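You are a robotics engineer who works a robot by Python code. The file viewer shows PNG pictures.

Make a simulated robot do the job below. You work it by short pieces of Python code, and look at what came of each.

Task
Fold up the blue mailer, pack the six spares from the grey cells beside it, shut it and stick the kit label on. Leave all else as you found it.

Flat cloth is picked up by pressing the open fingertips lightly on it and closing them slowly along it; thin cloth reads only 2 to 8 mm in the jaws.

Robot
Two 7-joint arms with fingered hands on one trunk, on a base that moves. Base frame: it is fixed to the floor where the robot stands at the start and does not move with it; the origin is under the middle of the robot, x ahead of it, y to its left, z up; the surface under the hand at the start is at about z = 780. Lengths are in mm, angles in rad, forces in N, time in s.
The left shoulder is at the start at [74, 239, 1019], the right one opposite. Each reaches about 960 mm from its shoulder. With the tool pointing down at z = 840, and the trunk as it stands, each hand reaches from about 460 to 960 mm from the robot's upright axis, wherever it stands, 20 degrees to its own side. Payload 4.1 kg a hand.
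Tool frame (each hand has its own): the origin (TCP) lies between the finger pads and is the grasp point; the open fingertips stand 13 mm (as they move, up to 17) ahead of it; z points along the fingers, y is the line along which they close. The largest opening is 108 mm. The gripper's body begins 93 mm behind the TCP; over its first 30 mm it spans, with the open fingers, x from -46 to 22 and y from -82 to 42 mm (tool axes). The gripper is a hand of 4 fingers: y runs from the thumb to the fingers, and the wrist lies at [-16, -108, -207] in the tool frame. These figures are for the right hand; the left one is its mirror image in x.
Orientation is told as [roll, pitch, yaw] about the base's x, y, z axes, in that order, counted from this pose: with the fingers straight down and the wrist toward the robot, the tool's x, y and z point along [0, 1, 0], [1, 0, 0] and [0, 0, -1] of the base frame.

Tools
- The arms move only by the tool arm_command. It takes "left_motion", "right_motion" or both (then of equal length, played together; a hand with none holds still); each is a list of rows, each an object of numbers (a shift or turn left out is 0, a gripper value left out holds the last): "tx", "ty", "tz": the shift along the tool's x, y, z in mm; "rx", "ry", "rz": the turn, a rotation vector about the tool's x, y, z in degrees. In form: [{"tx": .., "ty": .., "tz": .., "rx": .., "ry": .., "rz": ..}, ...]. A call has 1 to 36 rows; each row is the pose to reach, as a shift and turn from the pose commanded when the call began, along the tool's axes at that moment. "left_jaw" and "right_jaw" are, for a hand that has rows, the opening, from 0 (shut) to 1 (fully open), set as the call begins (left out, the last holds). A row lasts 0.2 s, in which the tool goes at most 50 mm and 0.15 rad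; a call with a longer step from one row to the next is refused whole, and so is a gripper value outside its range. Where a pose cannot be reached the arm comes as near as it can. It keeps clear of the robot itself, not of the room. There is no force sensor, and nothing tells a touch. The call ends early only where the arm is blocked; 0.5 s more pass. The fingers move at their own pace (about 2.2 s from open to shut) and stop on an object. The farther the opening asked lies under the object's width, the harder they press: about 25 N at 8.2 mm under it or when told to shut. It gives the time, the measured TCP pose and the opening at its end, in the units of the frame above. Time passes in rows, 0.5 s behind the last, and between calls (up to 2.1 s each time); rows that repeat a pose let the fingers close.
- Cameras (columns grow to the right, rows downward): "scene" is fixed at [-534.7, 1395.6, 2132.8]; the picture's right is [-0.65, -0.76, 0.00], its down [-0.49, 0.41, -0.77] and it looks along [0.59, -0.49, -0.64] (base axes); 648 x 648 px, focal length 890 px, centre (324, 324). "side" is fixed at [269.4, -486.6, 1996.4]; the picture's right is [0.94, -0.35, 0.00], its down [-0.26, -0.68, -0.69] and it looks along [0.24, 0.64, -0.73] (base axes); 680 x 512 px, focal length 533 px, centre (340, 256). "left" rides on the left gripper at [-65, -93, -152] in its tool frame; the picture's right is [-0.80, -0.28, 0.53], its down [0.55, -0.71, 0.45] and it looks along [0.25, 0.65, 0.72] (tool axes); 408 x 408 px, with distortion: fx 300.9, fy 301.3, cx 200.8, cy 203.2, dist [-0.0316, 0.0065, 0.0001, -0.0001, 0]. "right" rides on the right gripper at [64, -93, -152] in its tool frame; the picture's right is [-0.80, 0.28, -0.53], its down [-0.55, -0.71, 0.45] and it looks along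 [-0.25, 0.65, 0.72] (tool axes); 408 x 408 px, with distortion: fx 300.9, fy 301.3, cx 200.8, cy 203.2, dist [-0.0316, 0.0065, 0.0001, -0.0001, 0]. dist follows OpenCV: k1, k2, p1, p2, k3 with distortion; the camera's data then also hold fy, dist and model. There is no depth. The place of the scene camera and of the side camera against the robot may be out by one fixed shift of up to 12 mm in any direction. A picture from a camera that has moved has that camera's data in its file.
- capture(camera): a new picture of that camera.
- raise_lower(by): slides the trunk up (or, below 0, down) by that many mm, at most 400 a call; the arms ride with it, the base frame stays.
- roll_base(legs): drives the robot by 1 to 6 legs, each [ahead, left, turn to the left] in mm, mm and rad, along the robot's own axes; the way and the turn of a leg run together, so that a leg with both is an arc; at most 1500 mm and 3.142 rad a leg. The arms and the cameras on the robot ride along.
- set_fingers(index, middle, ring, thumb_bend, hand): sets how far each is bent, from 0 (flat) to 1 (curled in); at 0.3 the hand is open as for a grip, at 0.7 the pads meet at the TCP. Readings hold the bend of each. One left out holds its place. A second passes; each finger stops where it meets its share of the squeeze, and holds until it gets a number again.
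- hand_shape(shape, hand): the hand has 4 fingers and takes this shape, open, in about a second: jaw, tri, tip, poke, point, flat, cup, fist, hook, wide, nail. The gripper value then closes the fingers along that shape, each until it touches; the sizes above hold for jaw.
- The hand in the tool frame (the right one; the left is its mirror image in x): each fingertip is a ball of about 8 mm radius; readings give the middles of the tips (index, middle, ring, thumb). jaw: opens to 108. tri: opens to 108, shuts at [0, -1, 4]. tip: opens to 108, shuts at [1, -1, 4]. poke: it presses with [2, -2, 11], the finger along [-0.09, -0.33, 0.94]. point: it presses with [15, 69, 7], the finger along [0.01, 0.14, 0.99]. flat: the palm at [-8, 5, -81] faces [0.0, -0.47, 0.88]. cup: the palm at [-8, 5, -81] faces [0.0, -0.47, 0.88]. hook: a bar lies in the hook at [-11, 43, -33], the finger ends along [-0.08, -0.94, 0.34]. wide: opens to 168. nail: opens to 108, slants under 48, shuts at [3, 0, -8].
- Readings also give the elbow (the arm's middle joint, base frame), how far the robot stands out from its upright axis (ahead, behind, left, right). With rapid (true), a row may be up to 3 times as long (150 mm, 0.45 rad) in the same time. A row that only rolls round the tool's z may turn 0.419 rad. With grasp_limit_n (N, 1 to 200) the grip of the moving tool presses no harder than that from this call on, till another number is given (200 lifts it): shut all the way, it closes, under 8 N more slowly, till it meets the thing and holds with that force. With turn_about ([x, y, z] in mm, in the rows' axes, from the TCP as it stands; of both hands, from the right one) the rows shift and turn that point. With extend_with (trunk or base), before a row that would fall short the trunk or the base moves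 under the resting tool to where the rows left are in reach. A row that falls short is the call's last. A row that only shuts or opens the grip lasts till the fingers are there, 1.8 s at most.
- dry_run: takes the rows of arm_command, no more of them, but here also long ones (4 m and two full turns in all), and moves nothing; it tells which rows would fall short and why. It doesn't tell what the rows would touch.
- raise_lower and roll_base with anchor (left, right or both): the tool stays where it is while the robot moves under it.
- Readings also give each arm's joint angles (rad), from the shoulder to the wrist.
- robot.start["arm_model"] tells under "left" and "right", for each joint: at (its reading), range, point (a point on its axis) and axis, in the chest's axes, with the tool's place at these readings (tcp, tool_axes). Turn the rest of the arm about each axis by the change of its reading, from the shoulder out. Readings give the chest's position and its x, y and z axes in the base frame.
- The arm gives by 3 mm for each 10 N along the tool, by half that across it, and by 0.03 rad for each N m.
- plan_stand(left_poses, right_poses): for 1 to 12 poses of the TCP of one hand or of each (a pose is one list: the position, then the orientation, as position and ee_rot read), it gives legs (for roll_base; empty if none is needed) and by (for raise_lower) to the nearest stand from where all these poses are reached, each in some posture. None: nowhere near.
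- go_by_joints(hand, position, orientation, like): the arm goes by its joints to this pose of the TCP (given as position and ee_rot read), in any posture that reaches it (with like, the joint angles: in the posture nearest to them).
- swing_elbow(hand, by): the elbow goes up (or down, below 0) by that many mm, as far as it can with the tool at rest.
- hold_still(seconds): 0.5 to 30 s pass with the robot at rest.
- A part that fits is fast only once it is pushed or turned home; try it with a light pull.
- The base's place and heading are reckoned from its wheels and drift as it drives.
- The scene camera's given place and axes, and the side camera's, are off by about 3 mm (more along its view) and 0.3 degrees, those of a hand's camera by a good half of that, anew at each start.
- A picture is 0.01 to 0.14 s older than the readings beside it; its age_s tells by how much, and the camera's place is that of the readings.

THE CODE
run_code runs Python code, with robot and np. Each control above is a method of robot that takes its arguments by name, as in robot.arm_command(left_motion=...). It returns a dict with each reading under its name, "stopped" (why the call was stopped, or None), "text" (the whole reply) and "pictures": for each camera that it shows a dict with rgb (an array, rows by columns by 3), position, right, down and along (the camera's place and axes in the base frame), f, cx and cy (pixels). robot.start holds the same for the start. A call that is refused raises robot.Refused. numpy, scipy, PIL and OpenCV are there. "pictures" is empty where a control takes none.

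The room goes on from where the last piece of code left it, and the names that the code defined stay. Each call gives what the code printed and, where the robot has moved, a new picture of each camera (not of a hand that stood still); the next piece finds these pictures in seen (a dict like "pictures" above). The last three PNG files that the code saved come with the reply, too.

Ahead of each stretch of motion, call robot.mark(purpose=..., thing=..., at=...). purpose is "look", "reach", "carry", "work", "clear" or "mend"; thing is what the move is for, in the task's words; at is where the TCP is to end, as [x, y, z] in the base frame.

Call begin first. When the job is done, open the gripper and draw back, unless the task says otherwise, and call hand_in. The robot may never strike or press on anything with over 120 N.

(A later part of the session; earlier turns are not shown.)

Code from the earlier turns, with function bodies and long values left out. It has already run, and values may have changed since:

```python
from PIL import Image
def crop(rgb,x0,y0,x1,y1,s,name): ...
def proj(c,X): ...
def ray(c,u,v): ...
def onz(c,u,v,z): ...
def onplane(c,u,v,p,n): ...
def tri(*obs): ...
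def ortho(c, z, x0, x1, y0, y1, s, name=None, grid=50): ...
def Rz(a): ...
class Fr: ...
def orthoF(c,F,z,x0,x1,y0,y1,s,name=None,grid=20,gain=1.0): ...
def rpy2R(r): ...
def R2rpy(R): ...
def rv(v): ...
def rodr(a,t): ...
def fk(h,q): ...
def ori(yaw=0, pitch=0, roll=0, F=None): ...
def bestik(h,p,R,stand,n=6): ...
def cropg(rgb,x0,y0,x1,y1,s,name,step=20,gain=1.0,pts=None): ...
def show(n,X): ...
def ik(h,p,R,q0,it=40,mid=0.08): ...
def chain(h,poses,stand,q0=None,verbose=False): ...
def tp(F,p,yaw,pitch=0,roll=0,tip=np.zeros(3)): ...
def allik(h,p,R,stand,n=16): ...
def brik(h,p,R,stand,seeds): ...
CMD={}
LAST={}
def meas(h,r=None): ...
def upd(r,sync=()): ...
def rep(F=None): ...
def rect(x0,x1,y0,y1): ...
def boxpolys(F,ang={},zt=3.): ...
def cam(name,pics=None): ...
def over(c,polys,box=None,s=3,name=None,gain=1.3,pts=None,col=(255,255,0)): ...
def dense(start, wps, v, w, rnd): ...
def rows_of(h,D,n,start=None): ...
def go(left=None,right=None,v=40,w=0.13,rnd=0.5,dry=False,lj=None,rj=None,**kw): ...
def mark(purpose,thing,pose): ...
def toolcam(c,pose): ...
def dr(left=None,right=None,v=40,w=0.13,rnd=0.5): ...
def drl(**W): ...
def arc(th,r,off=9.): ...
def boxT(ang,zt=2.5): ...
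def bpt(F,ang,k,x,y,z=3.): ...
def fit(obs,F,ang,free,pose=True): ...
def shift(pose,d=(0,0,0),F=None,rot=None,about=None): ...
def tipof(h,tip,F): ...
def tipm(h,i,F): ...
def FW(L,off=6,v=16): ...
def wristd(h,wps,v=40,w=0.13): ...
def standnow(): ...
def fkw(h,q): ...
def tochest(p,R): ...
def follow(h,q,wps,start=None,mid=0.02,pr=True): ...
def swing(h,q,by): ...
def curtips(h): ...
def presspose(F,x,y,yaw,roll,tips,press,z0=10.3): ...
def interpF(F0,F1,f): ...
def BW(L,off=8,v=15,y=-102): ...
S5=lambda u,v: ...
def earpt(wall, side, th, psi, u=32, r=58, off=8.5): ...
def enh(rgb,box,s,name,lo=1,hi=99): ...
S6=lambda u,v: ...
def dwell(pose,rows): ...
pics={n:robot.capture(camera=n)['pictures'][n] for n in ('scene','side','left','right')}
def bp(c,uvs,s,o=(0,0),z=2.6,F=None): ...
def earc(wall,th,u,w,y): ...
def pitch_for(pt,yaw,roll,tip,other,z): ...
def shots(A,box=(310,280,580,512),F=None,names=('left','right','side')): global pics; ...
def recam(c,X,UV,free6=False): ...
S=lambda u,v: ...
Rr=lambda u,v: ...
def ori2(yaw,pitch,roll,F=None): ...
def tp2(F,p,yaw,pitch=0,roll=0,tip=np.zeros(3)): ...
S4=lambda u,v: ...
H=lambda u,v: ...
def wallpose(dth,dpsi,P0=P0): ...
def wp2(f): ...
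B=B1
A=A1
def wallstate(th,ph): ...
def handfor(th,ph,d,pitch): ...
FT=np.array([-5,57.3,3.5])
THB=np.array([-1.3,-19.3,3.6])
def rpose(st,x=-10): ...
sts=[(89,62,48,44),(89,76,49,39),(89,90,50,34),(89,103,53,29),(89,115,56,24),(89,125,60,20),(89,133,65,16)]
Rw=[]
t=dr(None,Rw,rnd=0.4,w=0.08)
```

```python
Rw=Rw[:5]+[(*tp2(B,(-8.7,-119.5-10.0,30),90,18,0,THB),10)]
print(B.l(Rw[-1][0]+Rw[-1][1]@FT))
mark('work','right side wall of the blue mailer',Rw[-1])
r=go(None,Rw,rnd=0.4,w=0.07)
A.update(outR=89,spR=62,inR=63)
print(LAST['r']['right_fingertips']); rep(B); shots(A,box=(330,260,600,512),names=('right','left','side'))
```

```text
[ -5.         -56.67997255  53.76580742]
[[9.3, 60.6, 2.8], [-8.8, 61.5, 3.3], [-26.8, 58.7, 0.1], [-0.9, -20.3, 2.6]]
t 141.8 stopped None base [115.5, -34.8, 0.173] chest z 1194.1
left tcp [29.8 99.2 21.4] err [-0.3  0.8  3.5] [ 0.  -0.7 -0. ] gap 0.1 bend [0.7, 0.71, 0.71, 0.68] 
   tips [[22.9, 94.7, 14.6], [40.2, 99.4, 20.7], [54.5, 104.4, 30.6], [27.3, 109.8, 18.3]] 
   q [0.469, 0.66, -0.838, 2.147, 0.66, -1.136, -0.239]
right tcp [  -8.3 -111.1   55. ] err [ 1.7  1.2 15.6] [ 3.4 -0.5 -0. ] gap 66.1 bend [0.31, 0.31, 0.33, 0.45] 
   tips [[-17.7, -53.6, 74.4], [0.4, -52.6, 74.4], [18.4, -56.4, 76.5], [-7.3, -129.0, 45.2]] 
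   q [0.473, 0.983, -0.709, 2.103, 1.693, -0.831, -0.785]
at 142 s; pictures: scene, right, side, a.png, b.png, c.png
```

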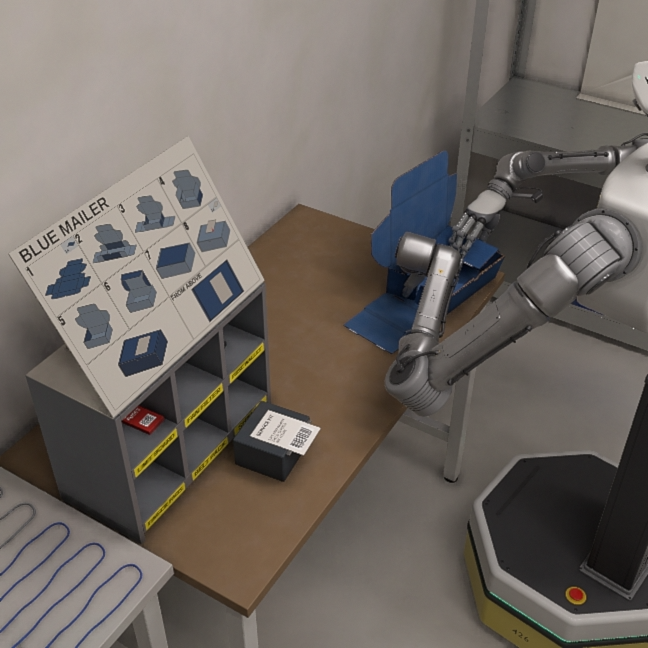

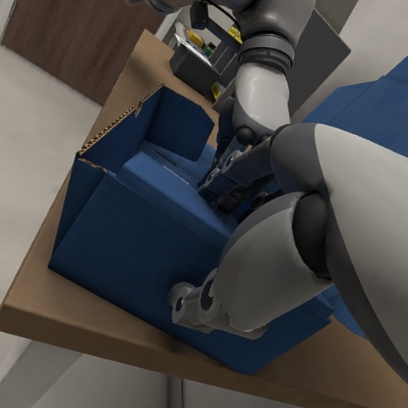

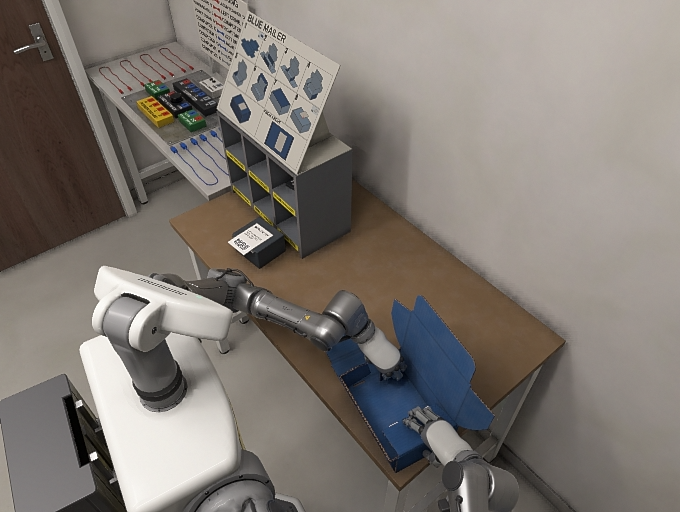

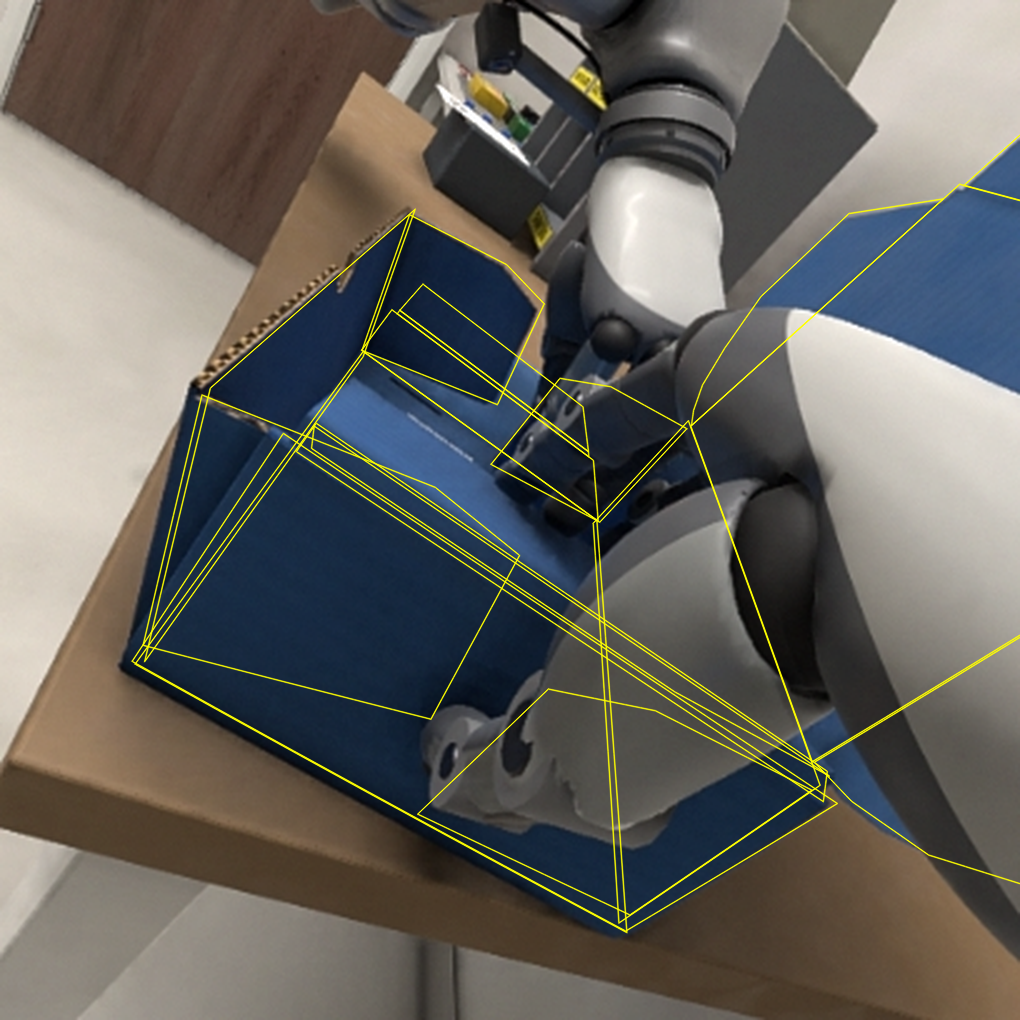

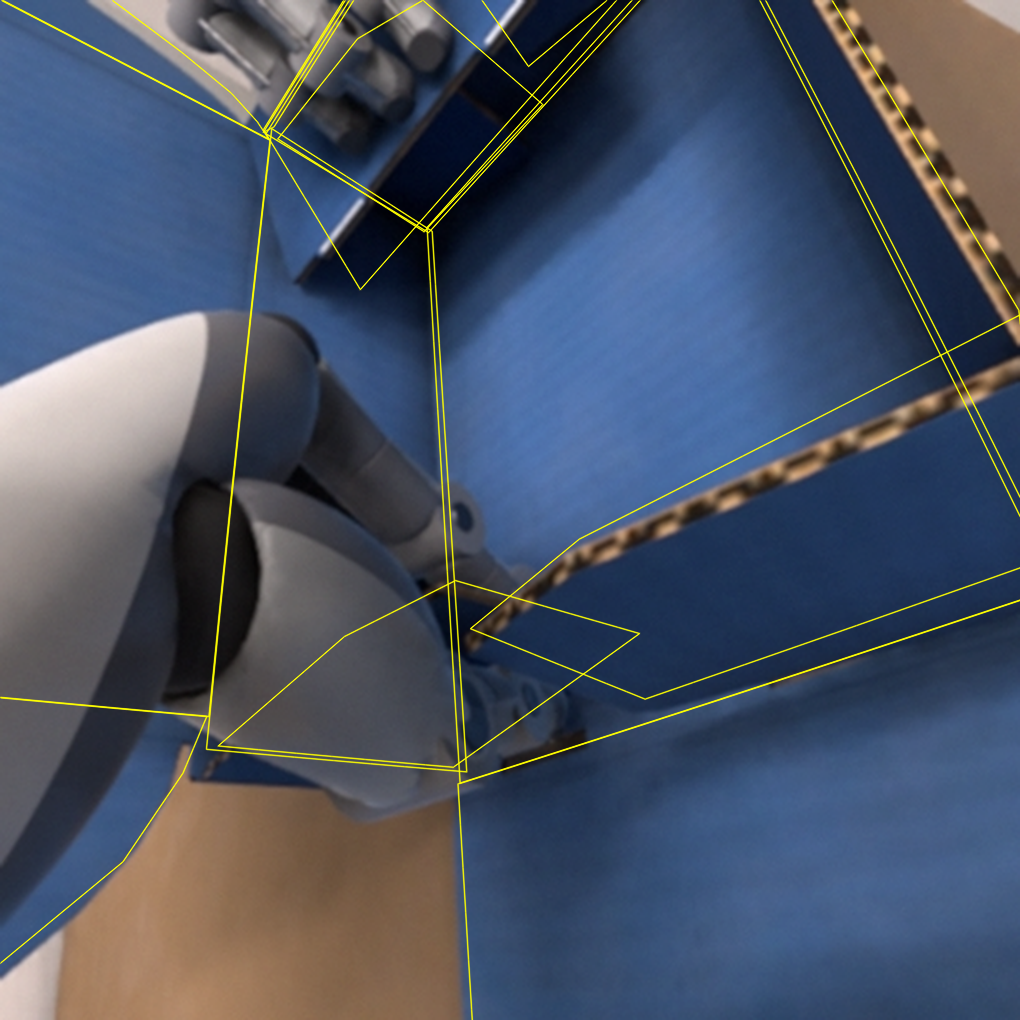

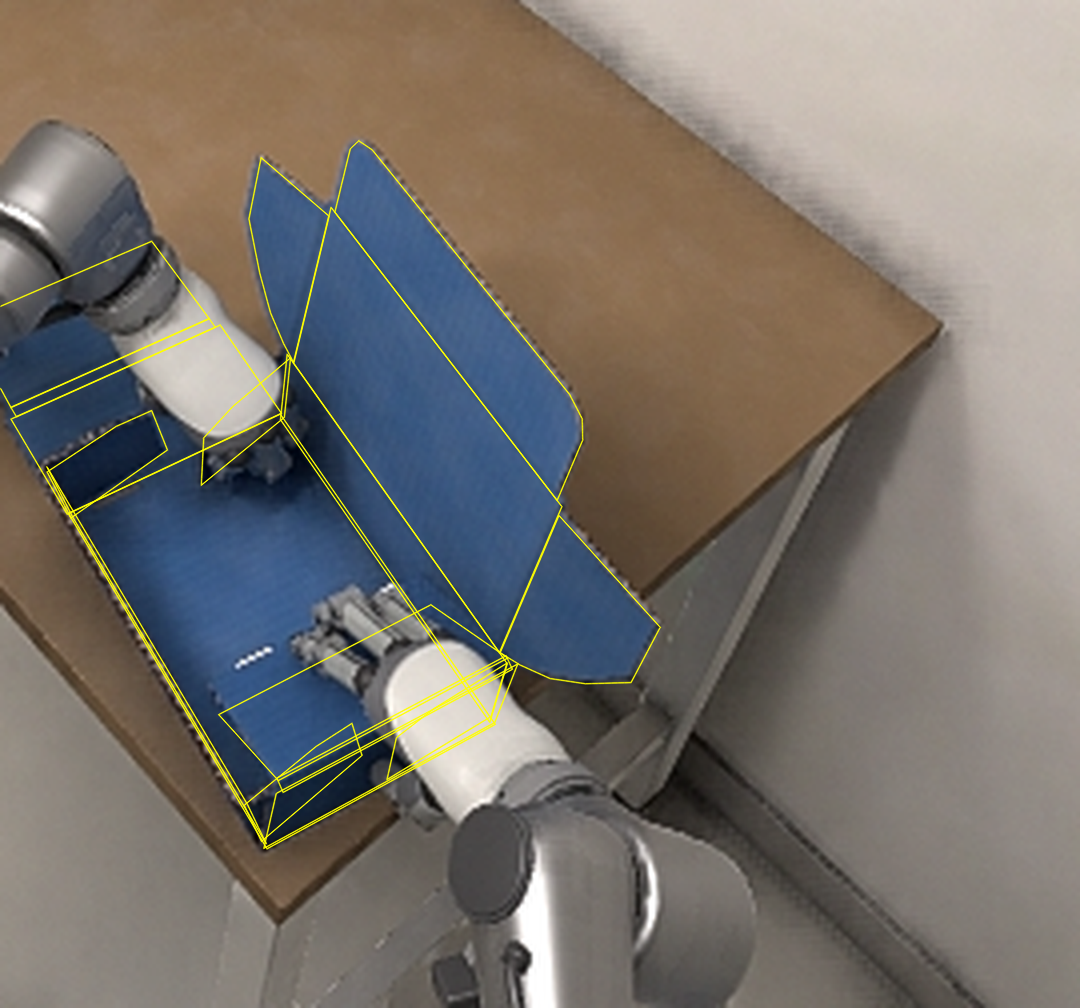

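```python
cl=cam('left',pics);cr=cam('right',pics);cs=cam('side',pics);cc=cam('scene',pics)
def z8(c,box,s,name,g=2.2):
    a=np.asarray(c['rgb']).astype(float)[box[1]:box[3],box[0]:box[2]]/255
    a=np.clip(a*g,0,1)**0.85*255
    Image.fromarray(a.astype(np.uint8)).resize((int(a.shape[1]*s),int(a.shape[0]*s)),Image.LANCZOS).save(name)
z8(cr,(50,110,250,290),6,'a.png'); z8(cl,(70,0,290,150),6,'b.png'); z8(cs,(370,390,480,490),10,'c.png',1.8)
```

```text
at 142 s; pictures: a.png, b.png, c.png
```

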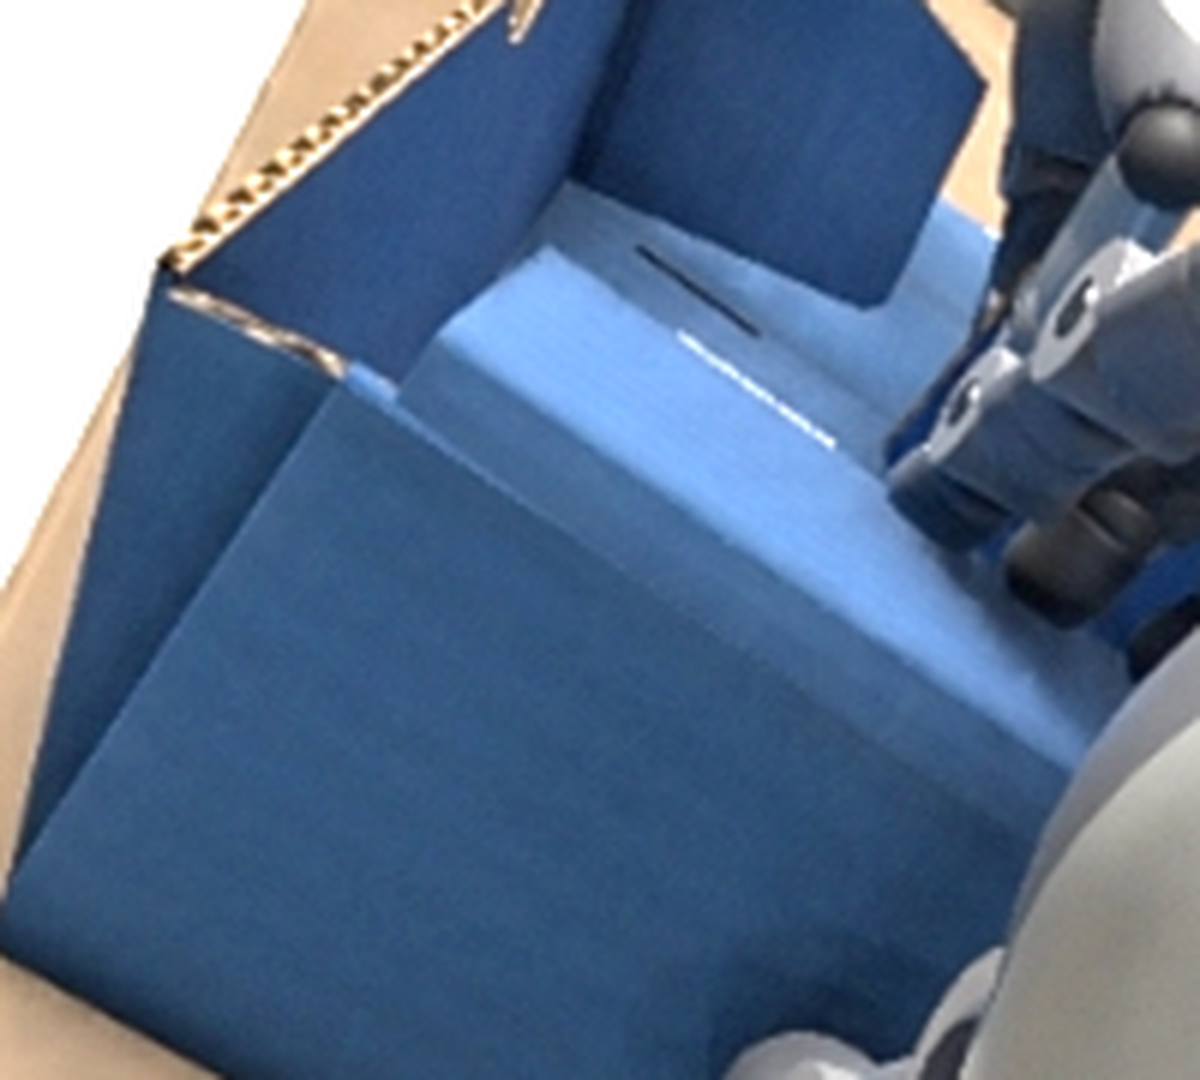

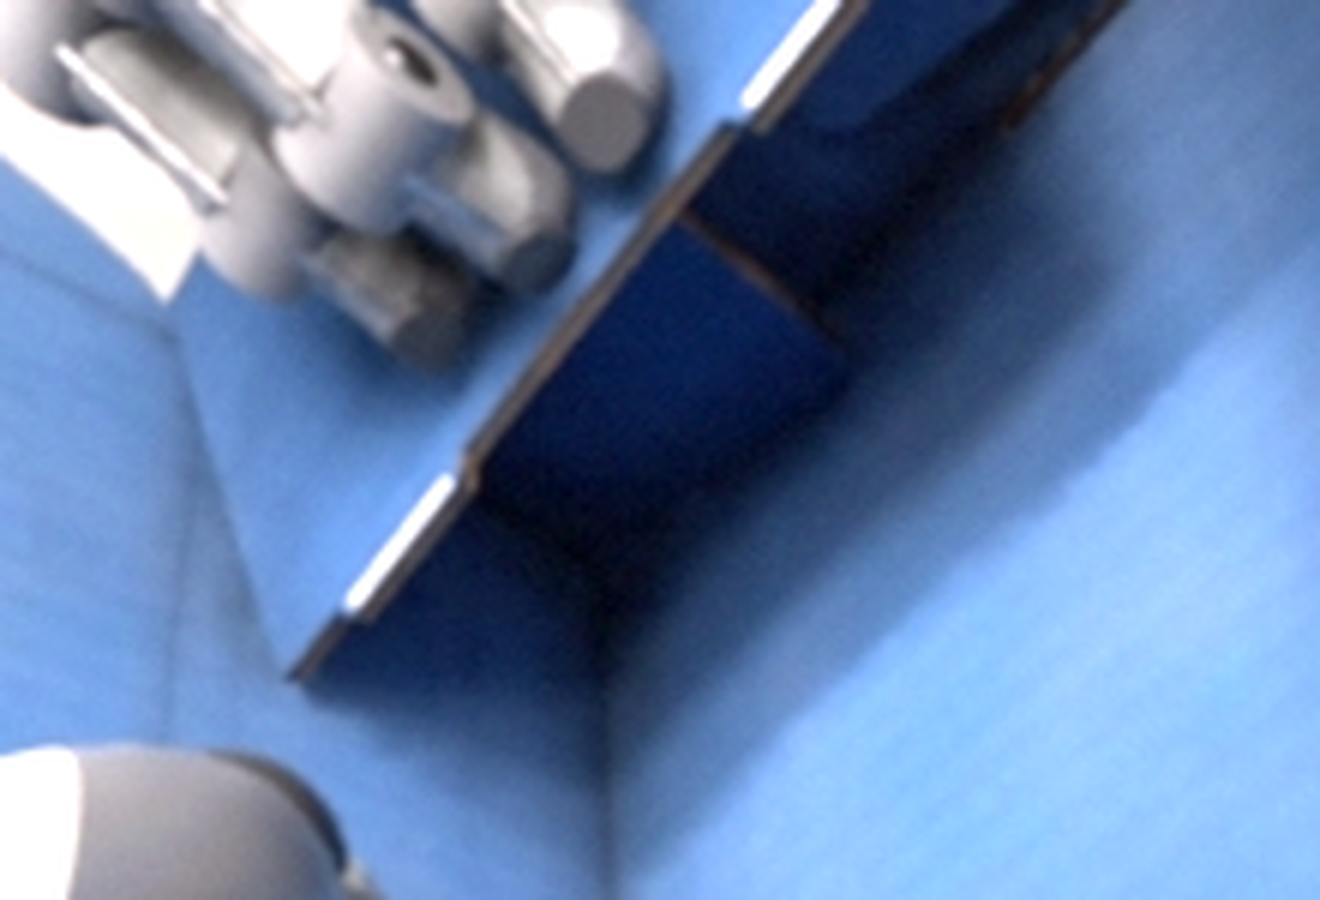

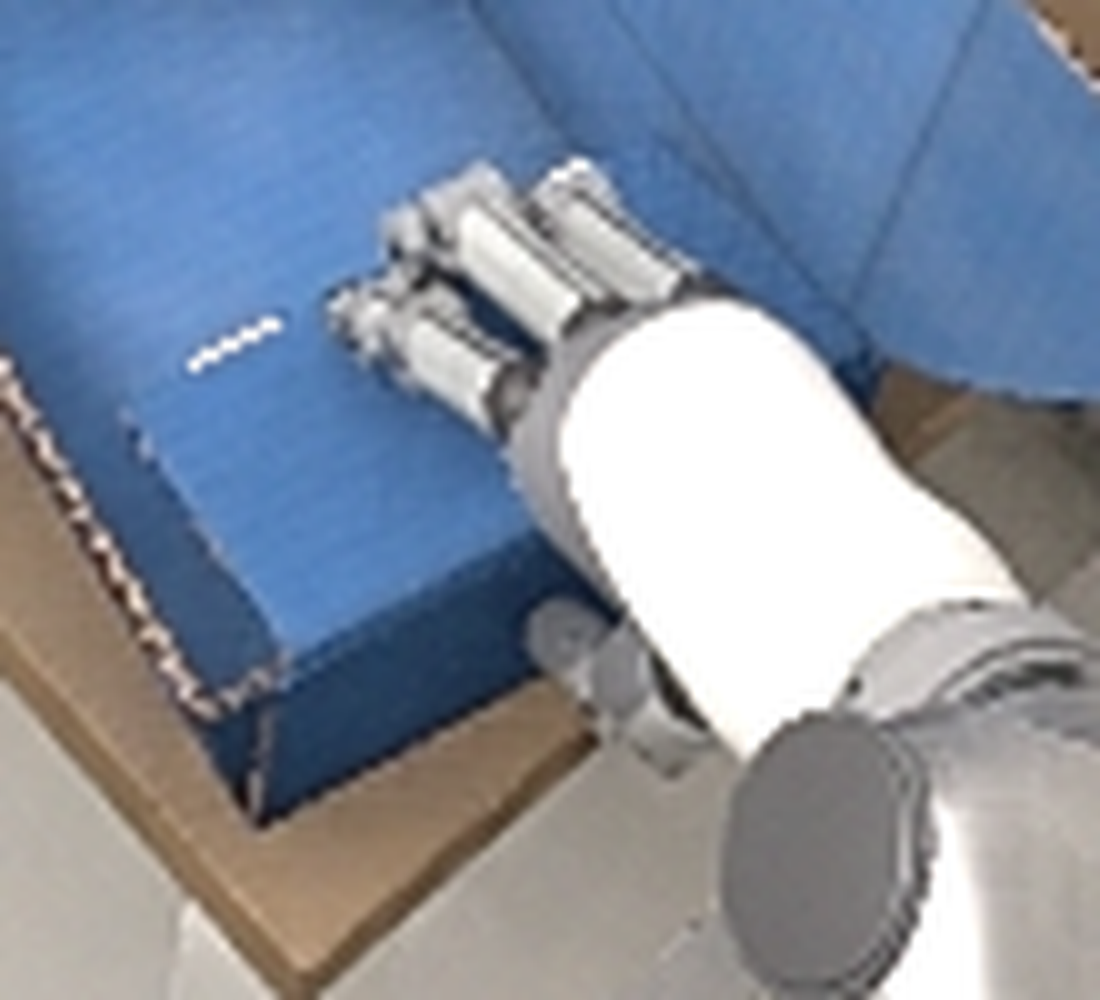

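```python
old=pics
r=upd(robot.hold_still(seconds=2.0)); rep(B)
pics={n:robot.capture(camera=n)['pictures'][n] for n in ('scene','side','left','right')}
z8(pics['right'],(50,110,250,290),6,'a.png'); z8(pics['left'],(70,0,408,220),4,'b.png'); z8(pics['side'],(370,390,480,490),10,'c.png',1.8)
```

```text
t 143.8 stopped None base [115.6, -34.8, 0.173] chest z 1194.0
left tcp [29.8 99.2 21.4] err [-0.3  0.8  3.5] [ 0.  -0.7 -0. ] gap 0.1 bend [0.7, 0.71, 0.71, 0.68] 
   tips [[22.9, 94.7, 14.6], [40.6, 100.0, 21.3], [54.5, 104.4, 30.6], [27.3, 109.8, 18.3]] 
   q [0.469, 0.661, -0.838, 2.149, 0.66, -1.138, -0.237]
right tcp [  -9.2 -110.2   52.5] err [ 0.8  2.  13.1] [ 3.4 -0.6 -0.1] gap 68.0 bend [0.31, 0.3, 0.32, 0.41] 
   tips [[-18.7, -51.1, 72.3], [-0.6, -50.9, 71.9], [18.1, -55.4, 74.2], [-8.1, -129.1, 43.6]] 
   q [0.471, 0.983, -0.71, 2.105, 1.686, -0.827, -0.782]
at 144 s; pictures: scene, side, a.png, b.png, c.png
```

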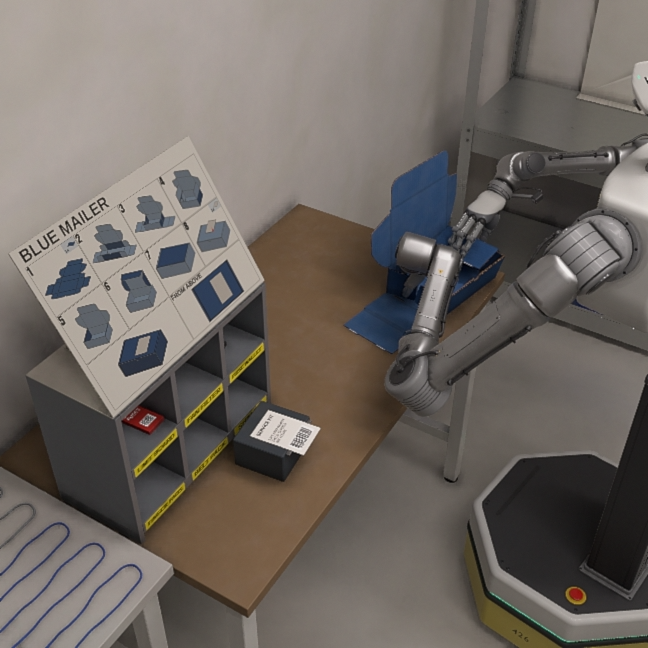

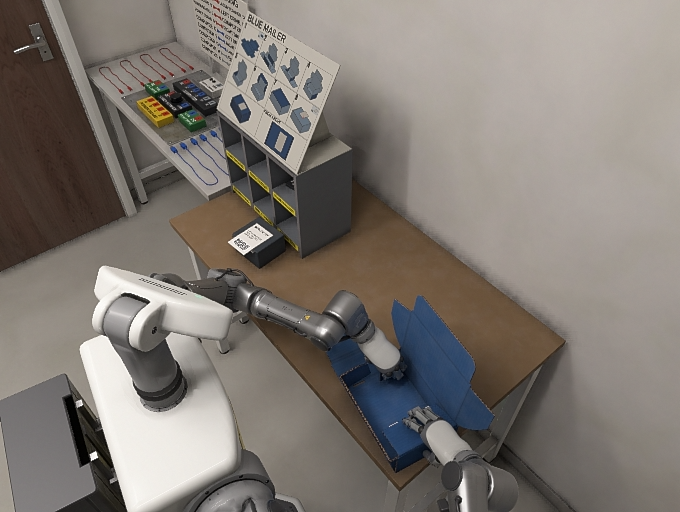

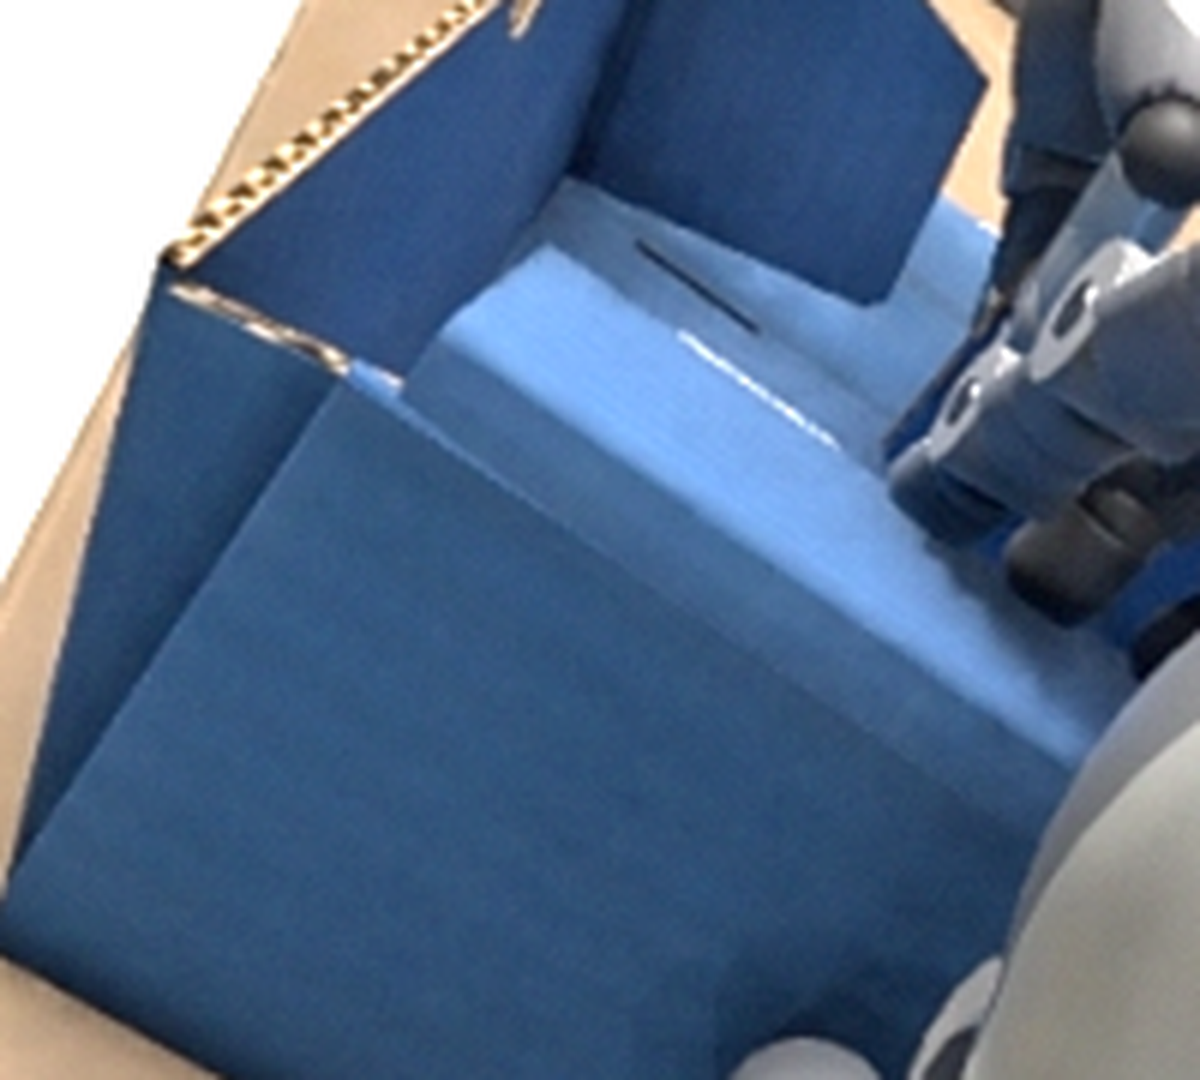

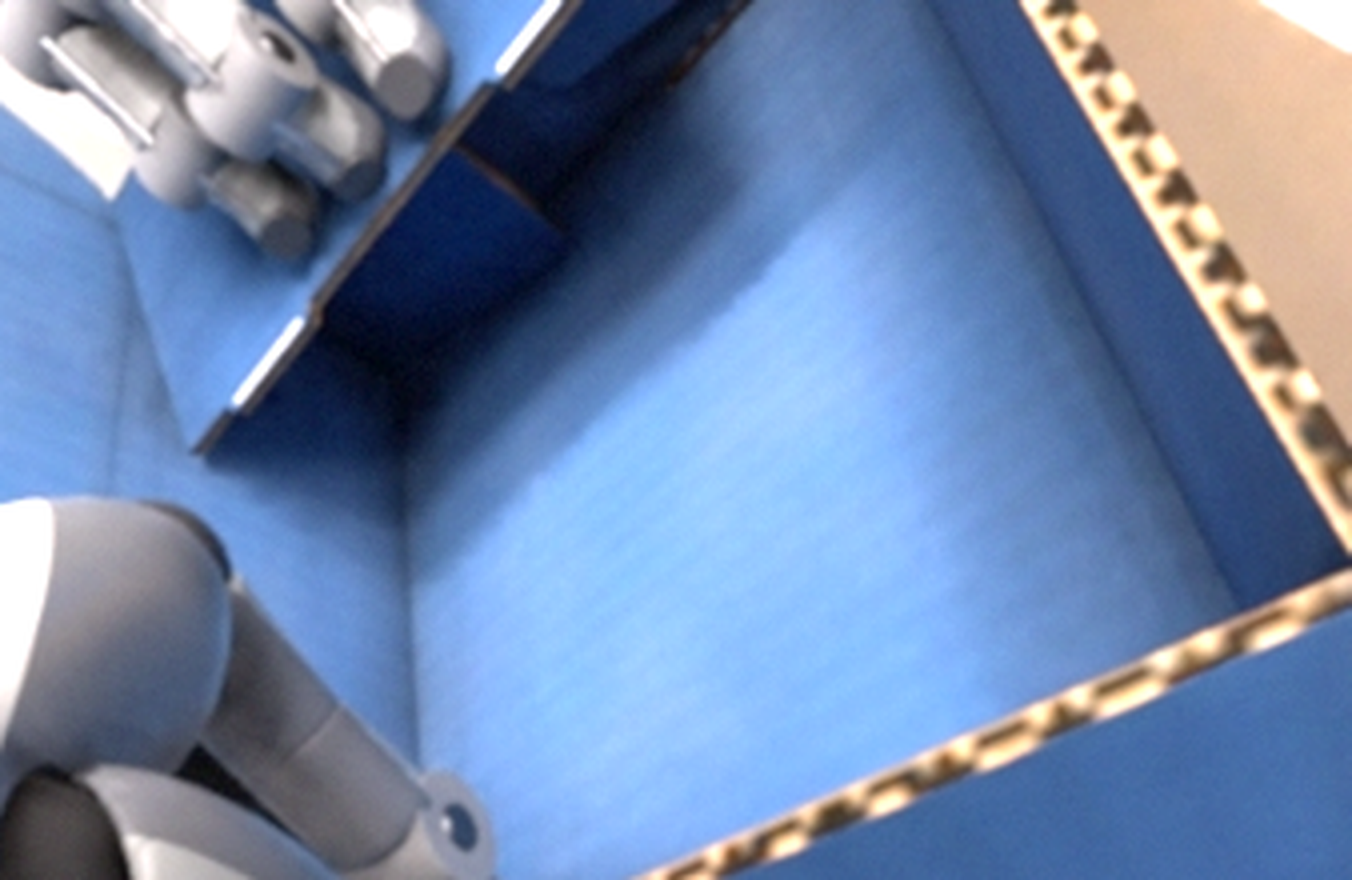

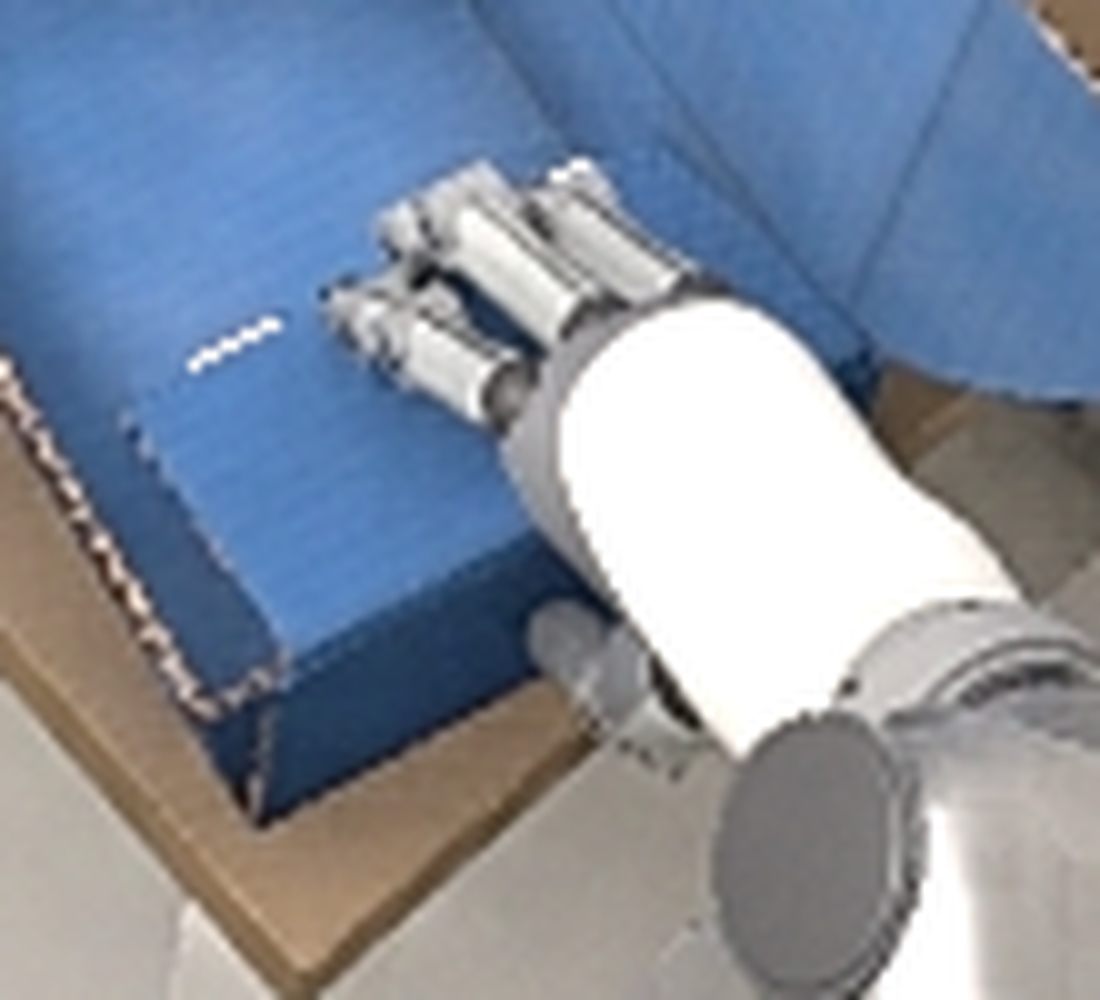

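```python
W1=tp2(B,(-9,-130,56),90,29,0,THB)
print(B.l(W1[0]+W1[1]@FT))
mark('mend','right side wall of the blue mailer',W1)
r=go(None,[(*W1,9)],rnd=0.3,w=0.07); rep(B)
keep={h:CMD[h] for h in CMD}; m0={h:meas(h) for h in CMD}
r=upd(robot.raise_lower(by=120,anchor='both')); print(r['stopped']); rep(B)
A.update(outR=89,spR=20,inR=70)
shots(A,box=(330,260,600,512),names=('right','left','side'))
```

```text
[ -5.3        -63.0526114   93.22387888]
t 145.3 stopped None base [115.6, -34.8, 0.173] chest z 1195.2
left tcp [28.8 98.8 21.9] err [-1.4  0.4  4. ] [ 0.1 -0.6 -0. ] gap 0.1 bend [0.7, 0.71, 0.71, 0.68] 
   tips [[23.3, 94.1, 14.6], [39.5, 99.6, 21.8], [53.4, 104.0, 31.1], [25.5, 108.4, 19.6]] 
   q [0.468, 0.661, -0.838, 2.154, 0.658, -1.14, -0.236]
right tcp [ -10.1 -114.7   68.8] err [0.2 0.2 0.3] [-0.   0.3 -0.1] gap 66.6 bend [0.32, 0.37, 0.33, 0.41] 
   tips [[-16.6, -60.8, 95.4], [-0.7, -66.7, 90.8], [16.7, -62.3, 96.6], [-9.1, -132.2, 57.5]] 
   q [0.403, 0.983, -0.599, 2.073, 1.887, -0.834, -0.944]
None
t 147.8 stopped None base [115.6, -34.8, 0.173] chest z 1311.9
left tcp [28.9 98.8 21.9] err [-1.3  0.4  4. ] [-0.2 -0.5  0.1] gap 0.1 bend [0.7, 0.71, 0.71, 0.68] 
   tips [[21.6, 94.3, 15.1], [39.6, 99.7, 21.8], [53.5, 104.1, 31.0], [25.4, 109.6, 19.0]] 
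   q [0.363, 0.585, -0.918, 1.899, 0.56, -0.899, -0.361]
right tcp [  -9.7 -115.7   67.8] err [ 0.6 -0.9 -0.7] [-0.   0.3 -0.1] gap 64.7 bend [0.33, 0.36, 0.33, 0.4] 
   tips [[-18.2, -63.2, 92.6], [-0.7, -67.4, 89.7], [17.2, -63.3, 95.6], [-8.6, -133.2, 56.5]] 
   q [0.332, 0.831, -0.667, 1.82, 1.892, -0.859, -1.23]
at 148 s; pictures: scene, right, side, a.png, b.png, c.png
```

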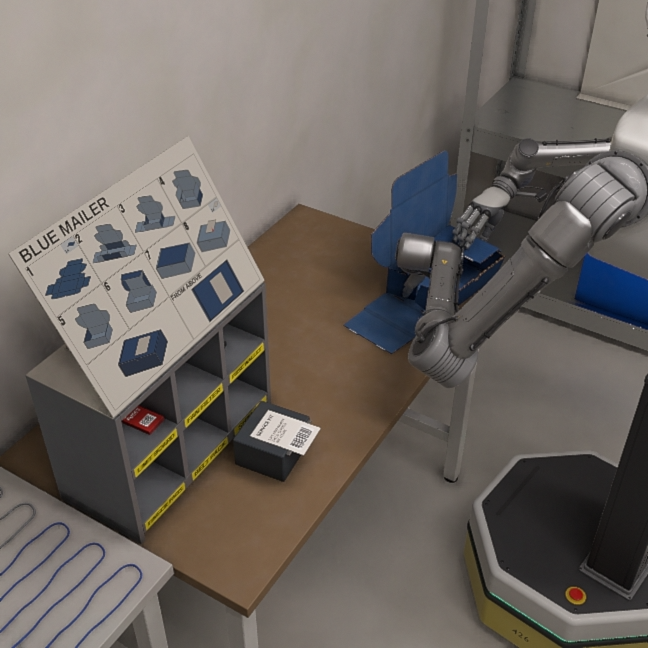

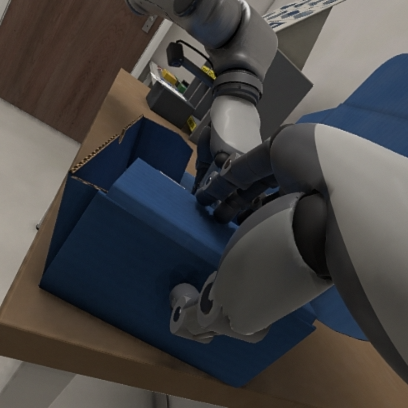

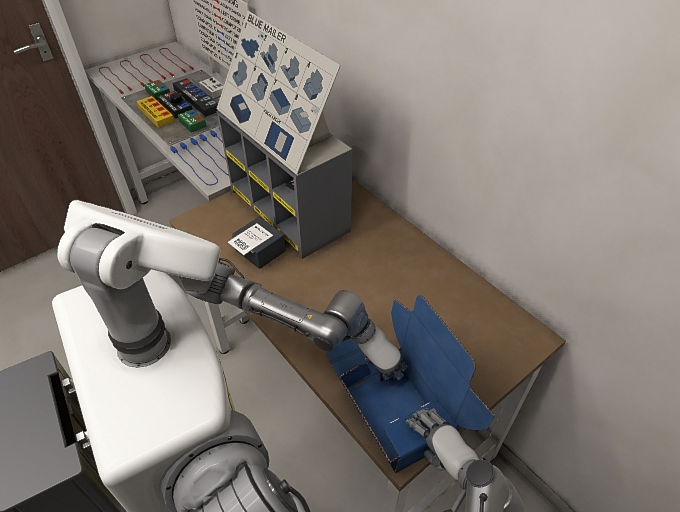

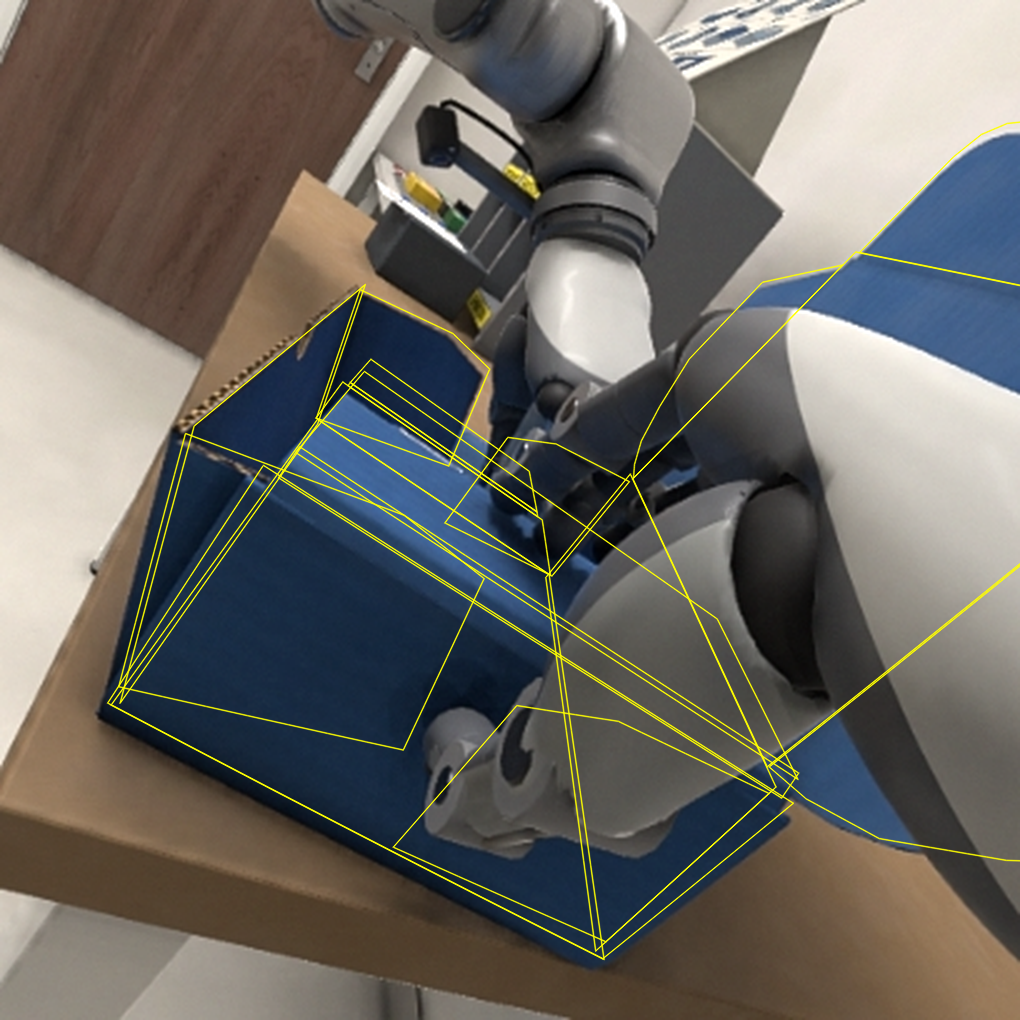

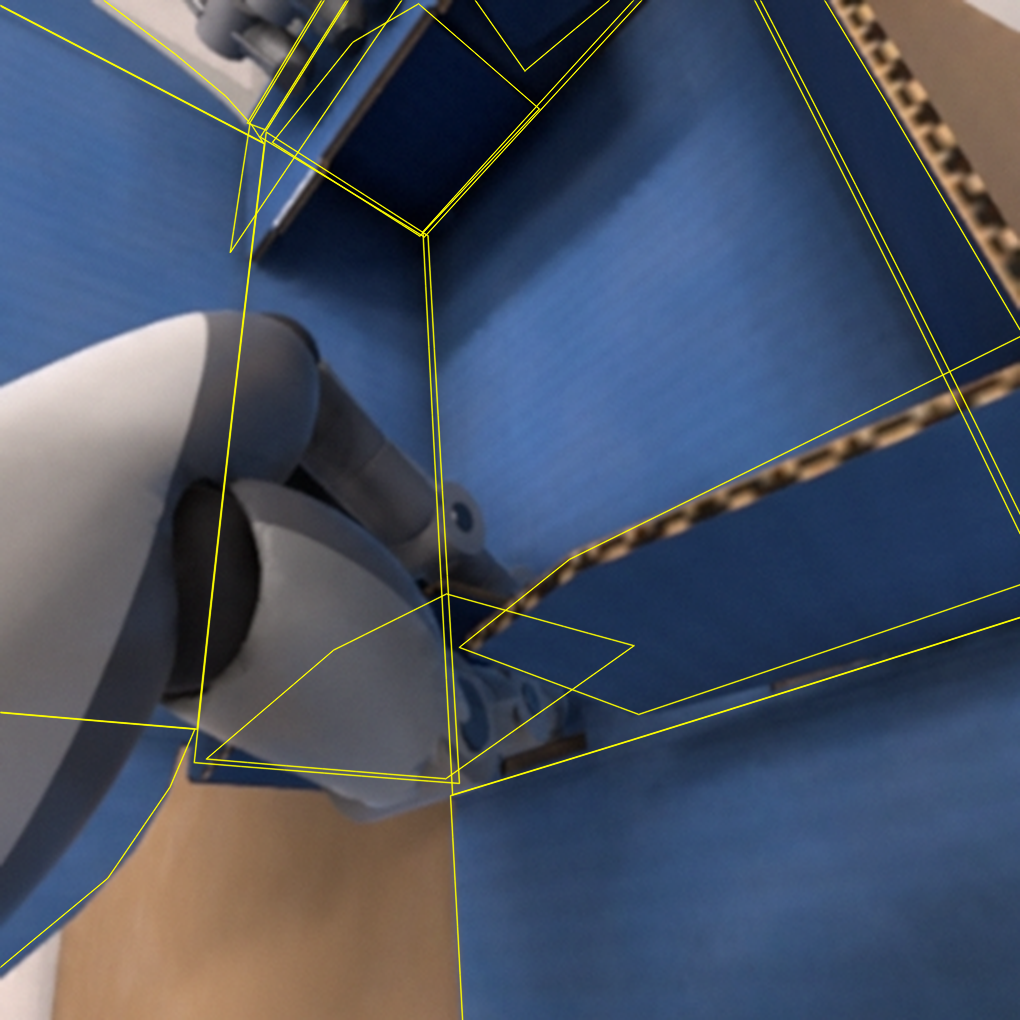

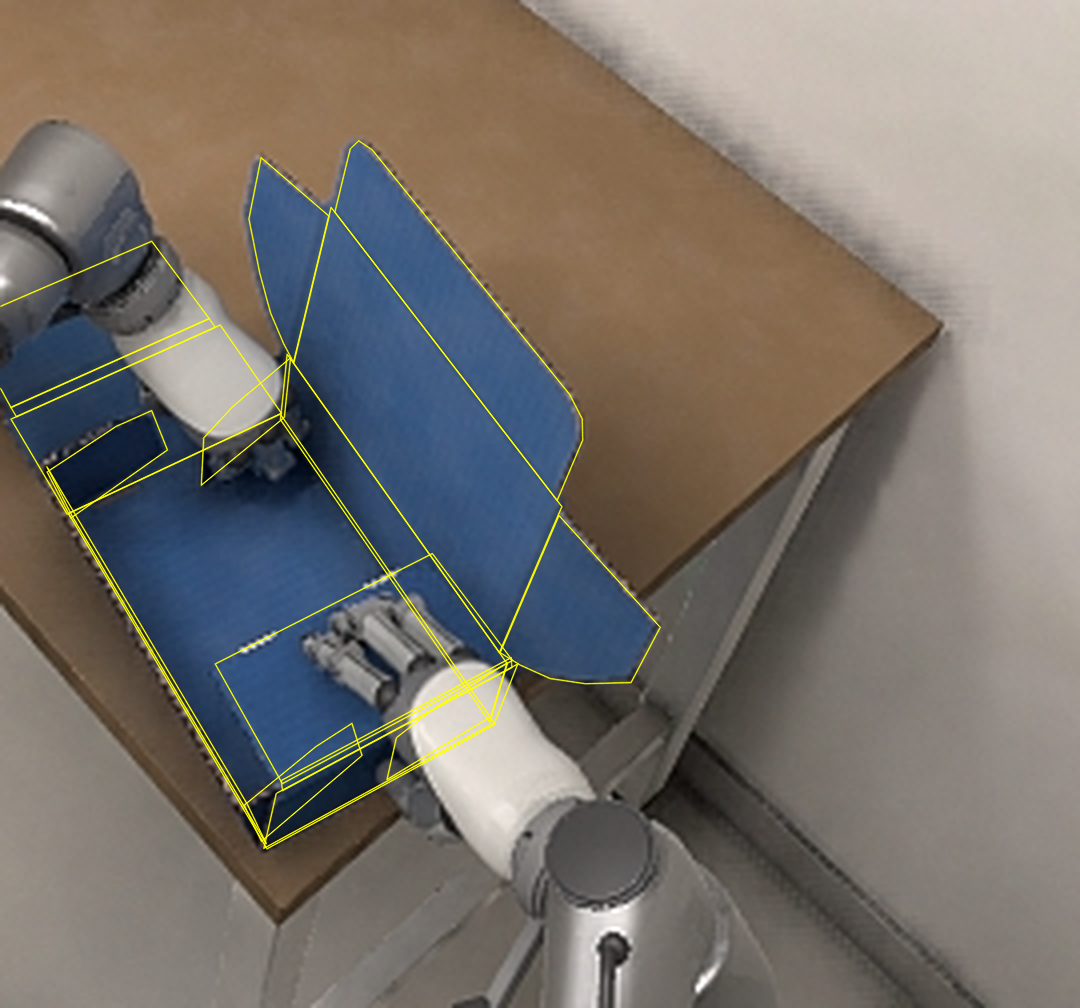

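```python
def thp(p,yaw,pitch,roll=0,tip=None): return tp2(B,p,yaw,pitch,roll,THB if tip is None else tip)
RT=np.array([[8.6,57,4],[-9.3,58,3.2],[-28,57.6,1.3]])
W=[((-45,-132,60),76,28,14),((-86,-134,62),61,27,14),((-108,-129,62),52,26,12),((-108,-108,62),50,25,9),((-86.5,-107,61),50,25,7)]
Rw=[(*thp(p,y,pt),v) for p,y,pt,v in W]
for p,R,_ in Rw: print(B.l(p+RT@R.T).round(0).tolist(),'cam',B.l(p+R@[64,-93,-152]).round(0),'wrist',B.l(p+R@[-16,-108,-207]).round(0))
nxt=[thp((-86.5,-107,56),50,5),thp((-86.5,-107,52),50,-12)]
Lp=shift(CMD['left'],(0,0,-4),B)
print(wristd('right',Rw+nxt,w=0.09)); print(dr(None,Rw+nxt,rnd=0.4,w=0.09))
```

```text
[[-38.0, -64.0, 95.0], [-21.0, -68.0, 97.0], [-3.0, -74.0, 98.0]] cam [-142. -250.  163.] wrist [ -74. -307.  204.]
[[-62.0, -70.0, 96.0], [-46.0, -78.0, 97.0], [-30.0, -88.0, 99.0]] cam [-209. -222.  167.] wrist [-158. -294.  209.]
[[-73.0, -69.0, 95.0], [-59.0, -79.0, 96.0], [-45.0, -92.0, 98.0]] cam [-242. -195.  170.] wrist [-202. -274.  212.]
[[-71.0, -49.0, 94.0], [-57.0, -60.0, 95.0], [-43.0, -73.0, 97.0]] cam [-243. -168.  172.] wrist [-206. -247.  215.]
[[-50.0, -48.0, 93.0], [-35.0, -59.0, 94.0], [-22.0, -72.0, 96.0]] cam [-222. -167.  171.] wrist [-184. -246.  214.]
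[547, 532, 510, 489, 468, 448, 430, 413, 401, 397, 395, 397, 401, 404, 402, 398, 396, 396, 399, 405, 413, 419, 420]
n=22 every row is in reach
at 148 s; pictures: scene, side
```

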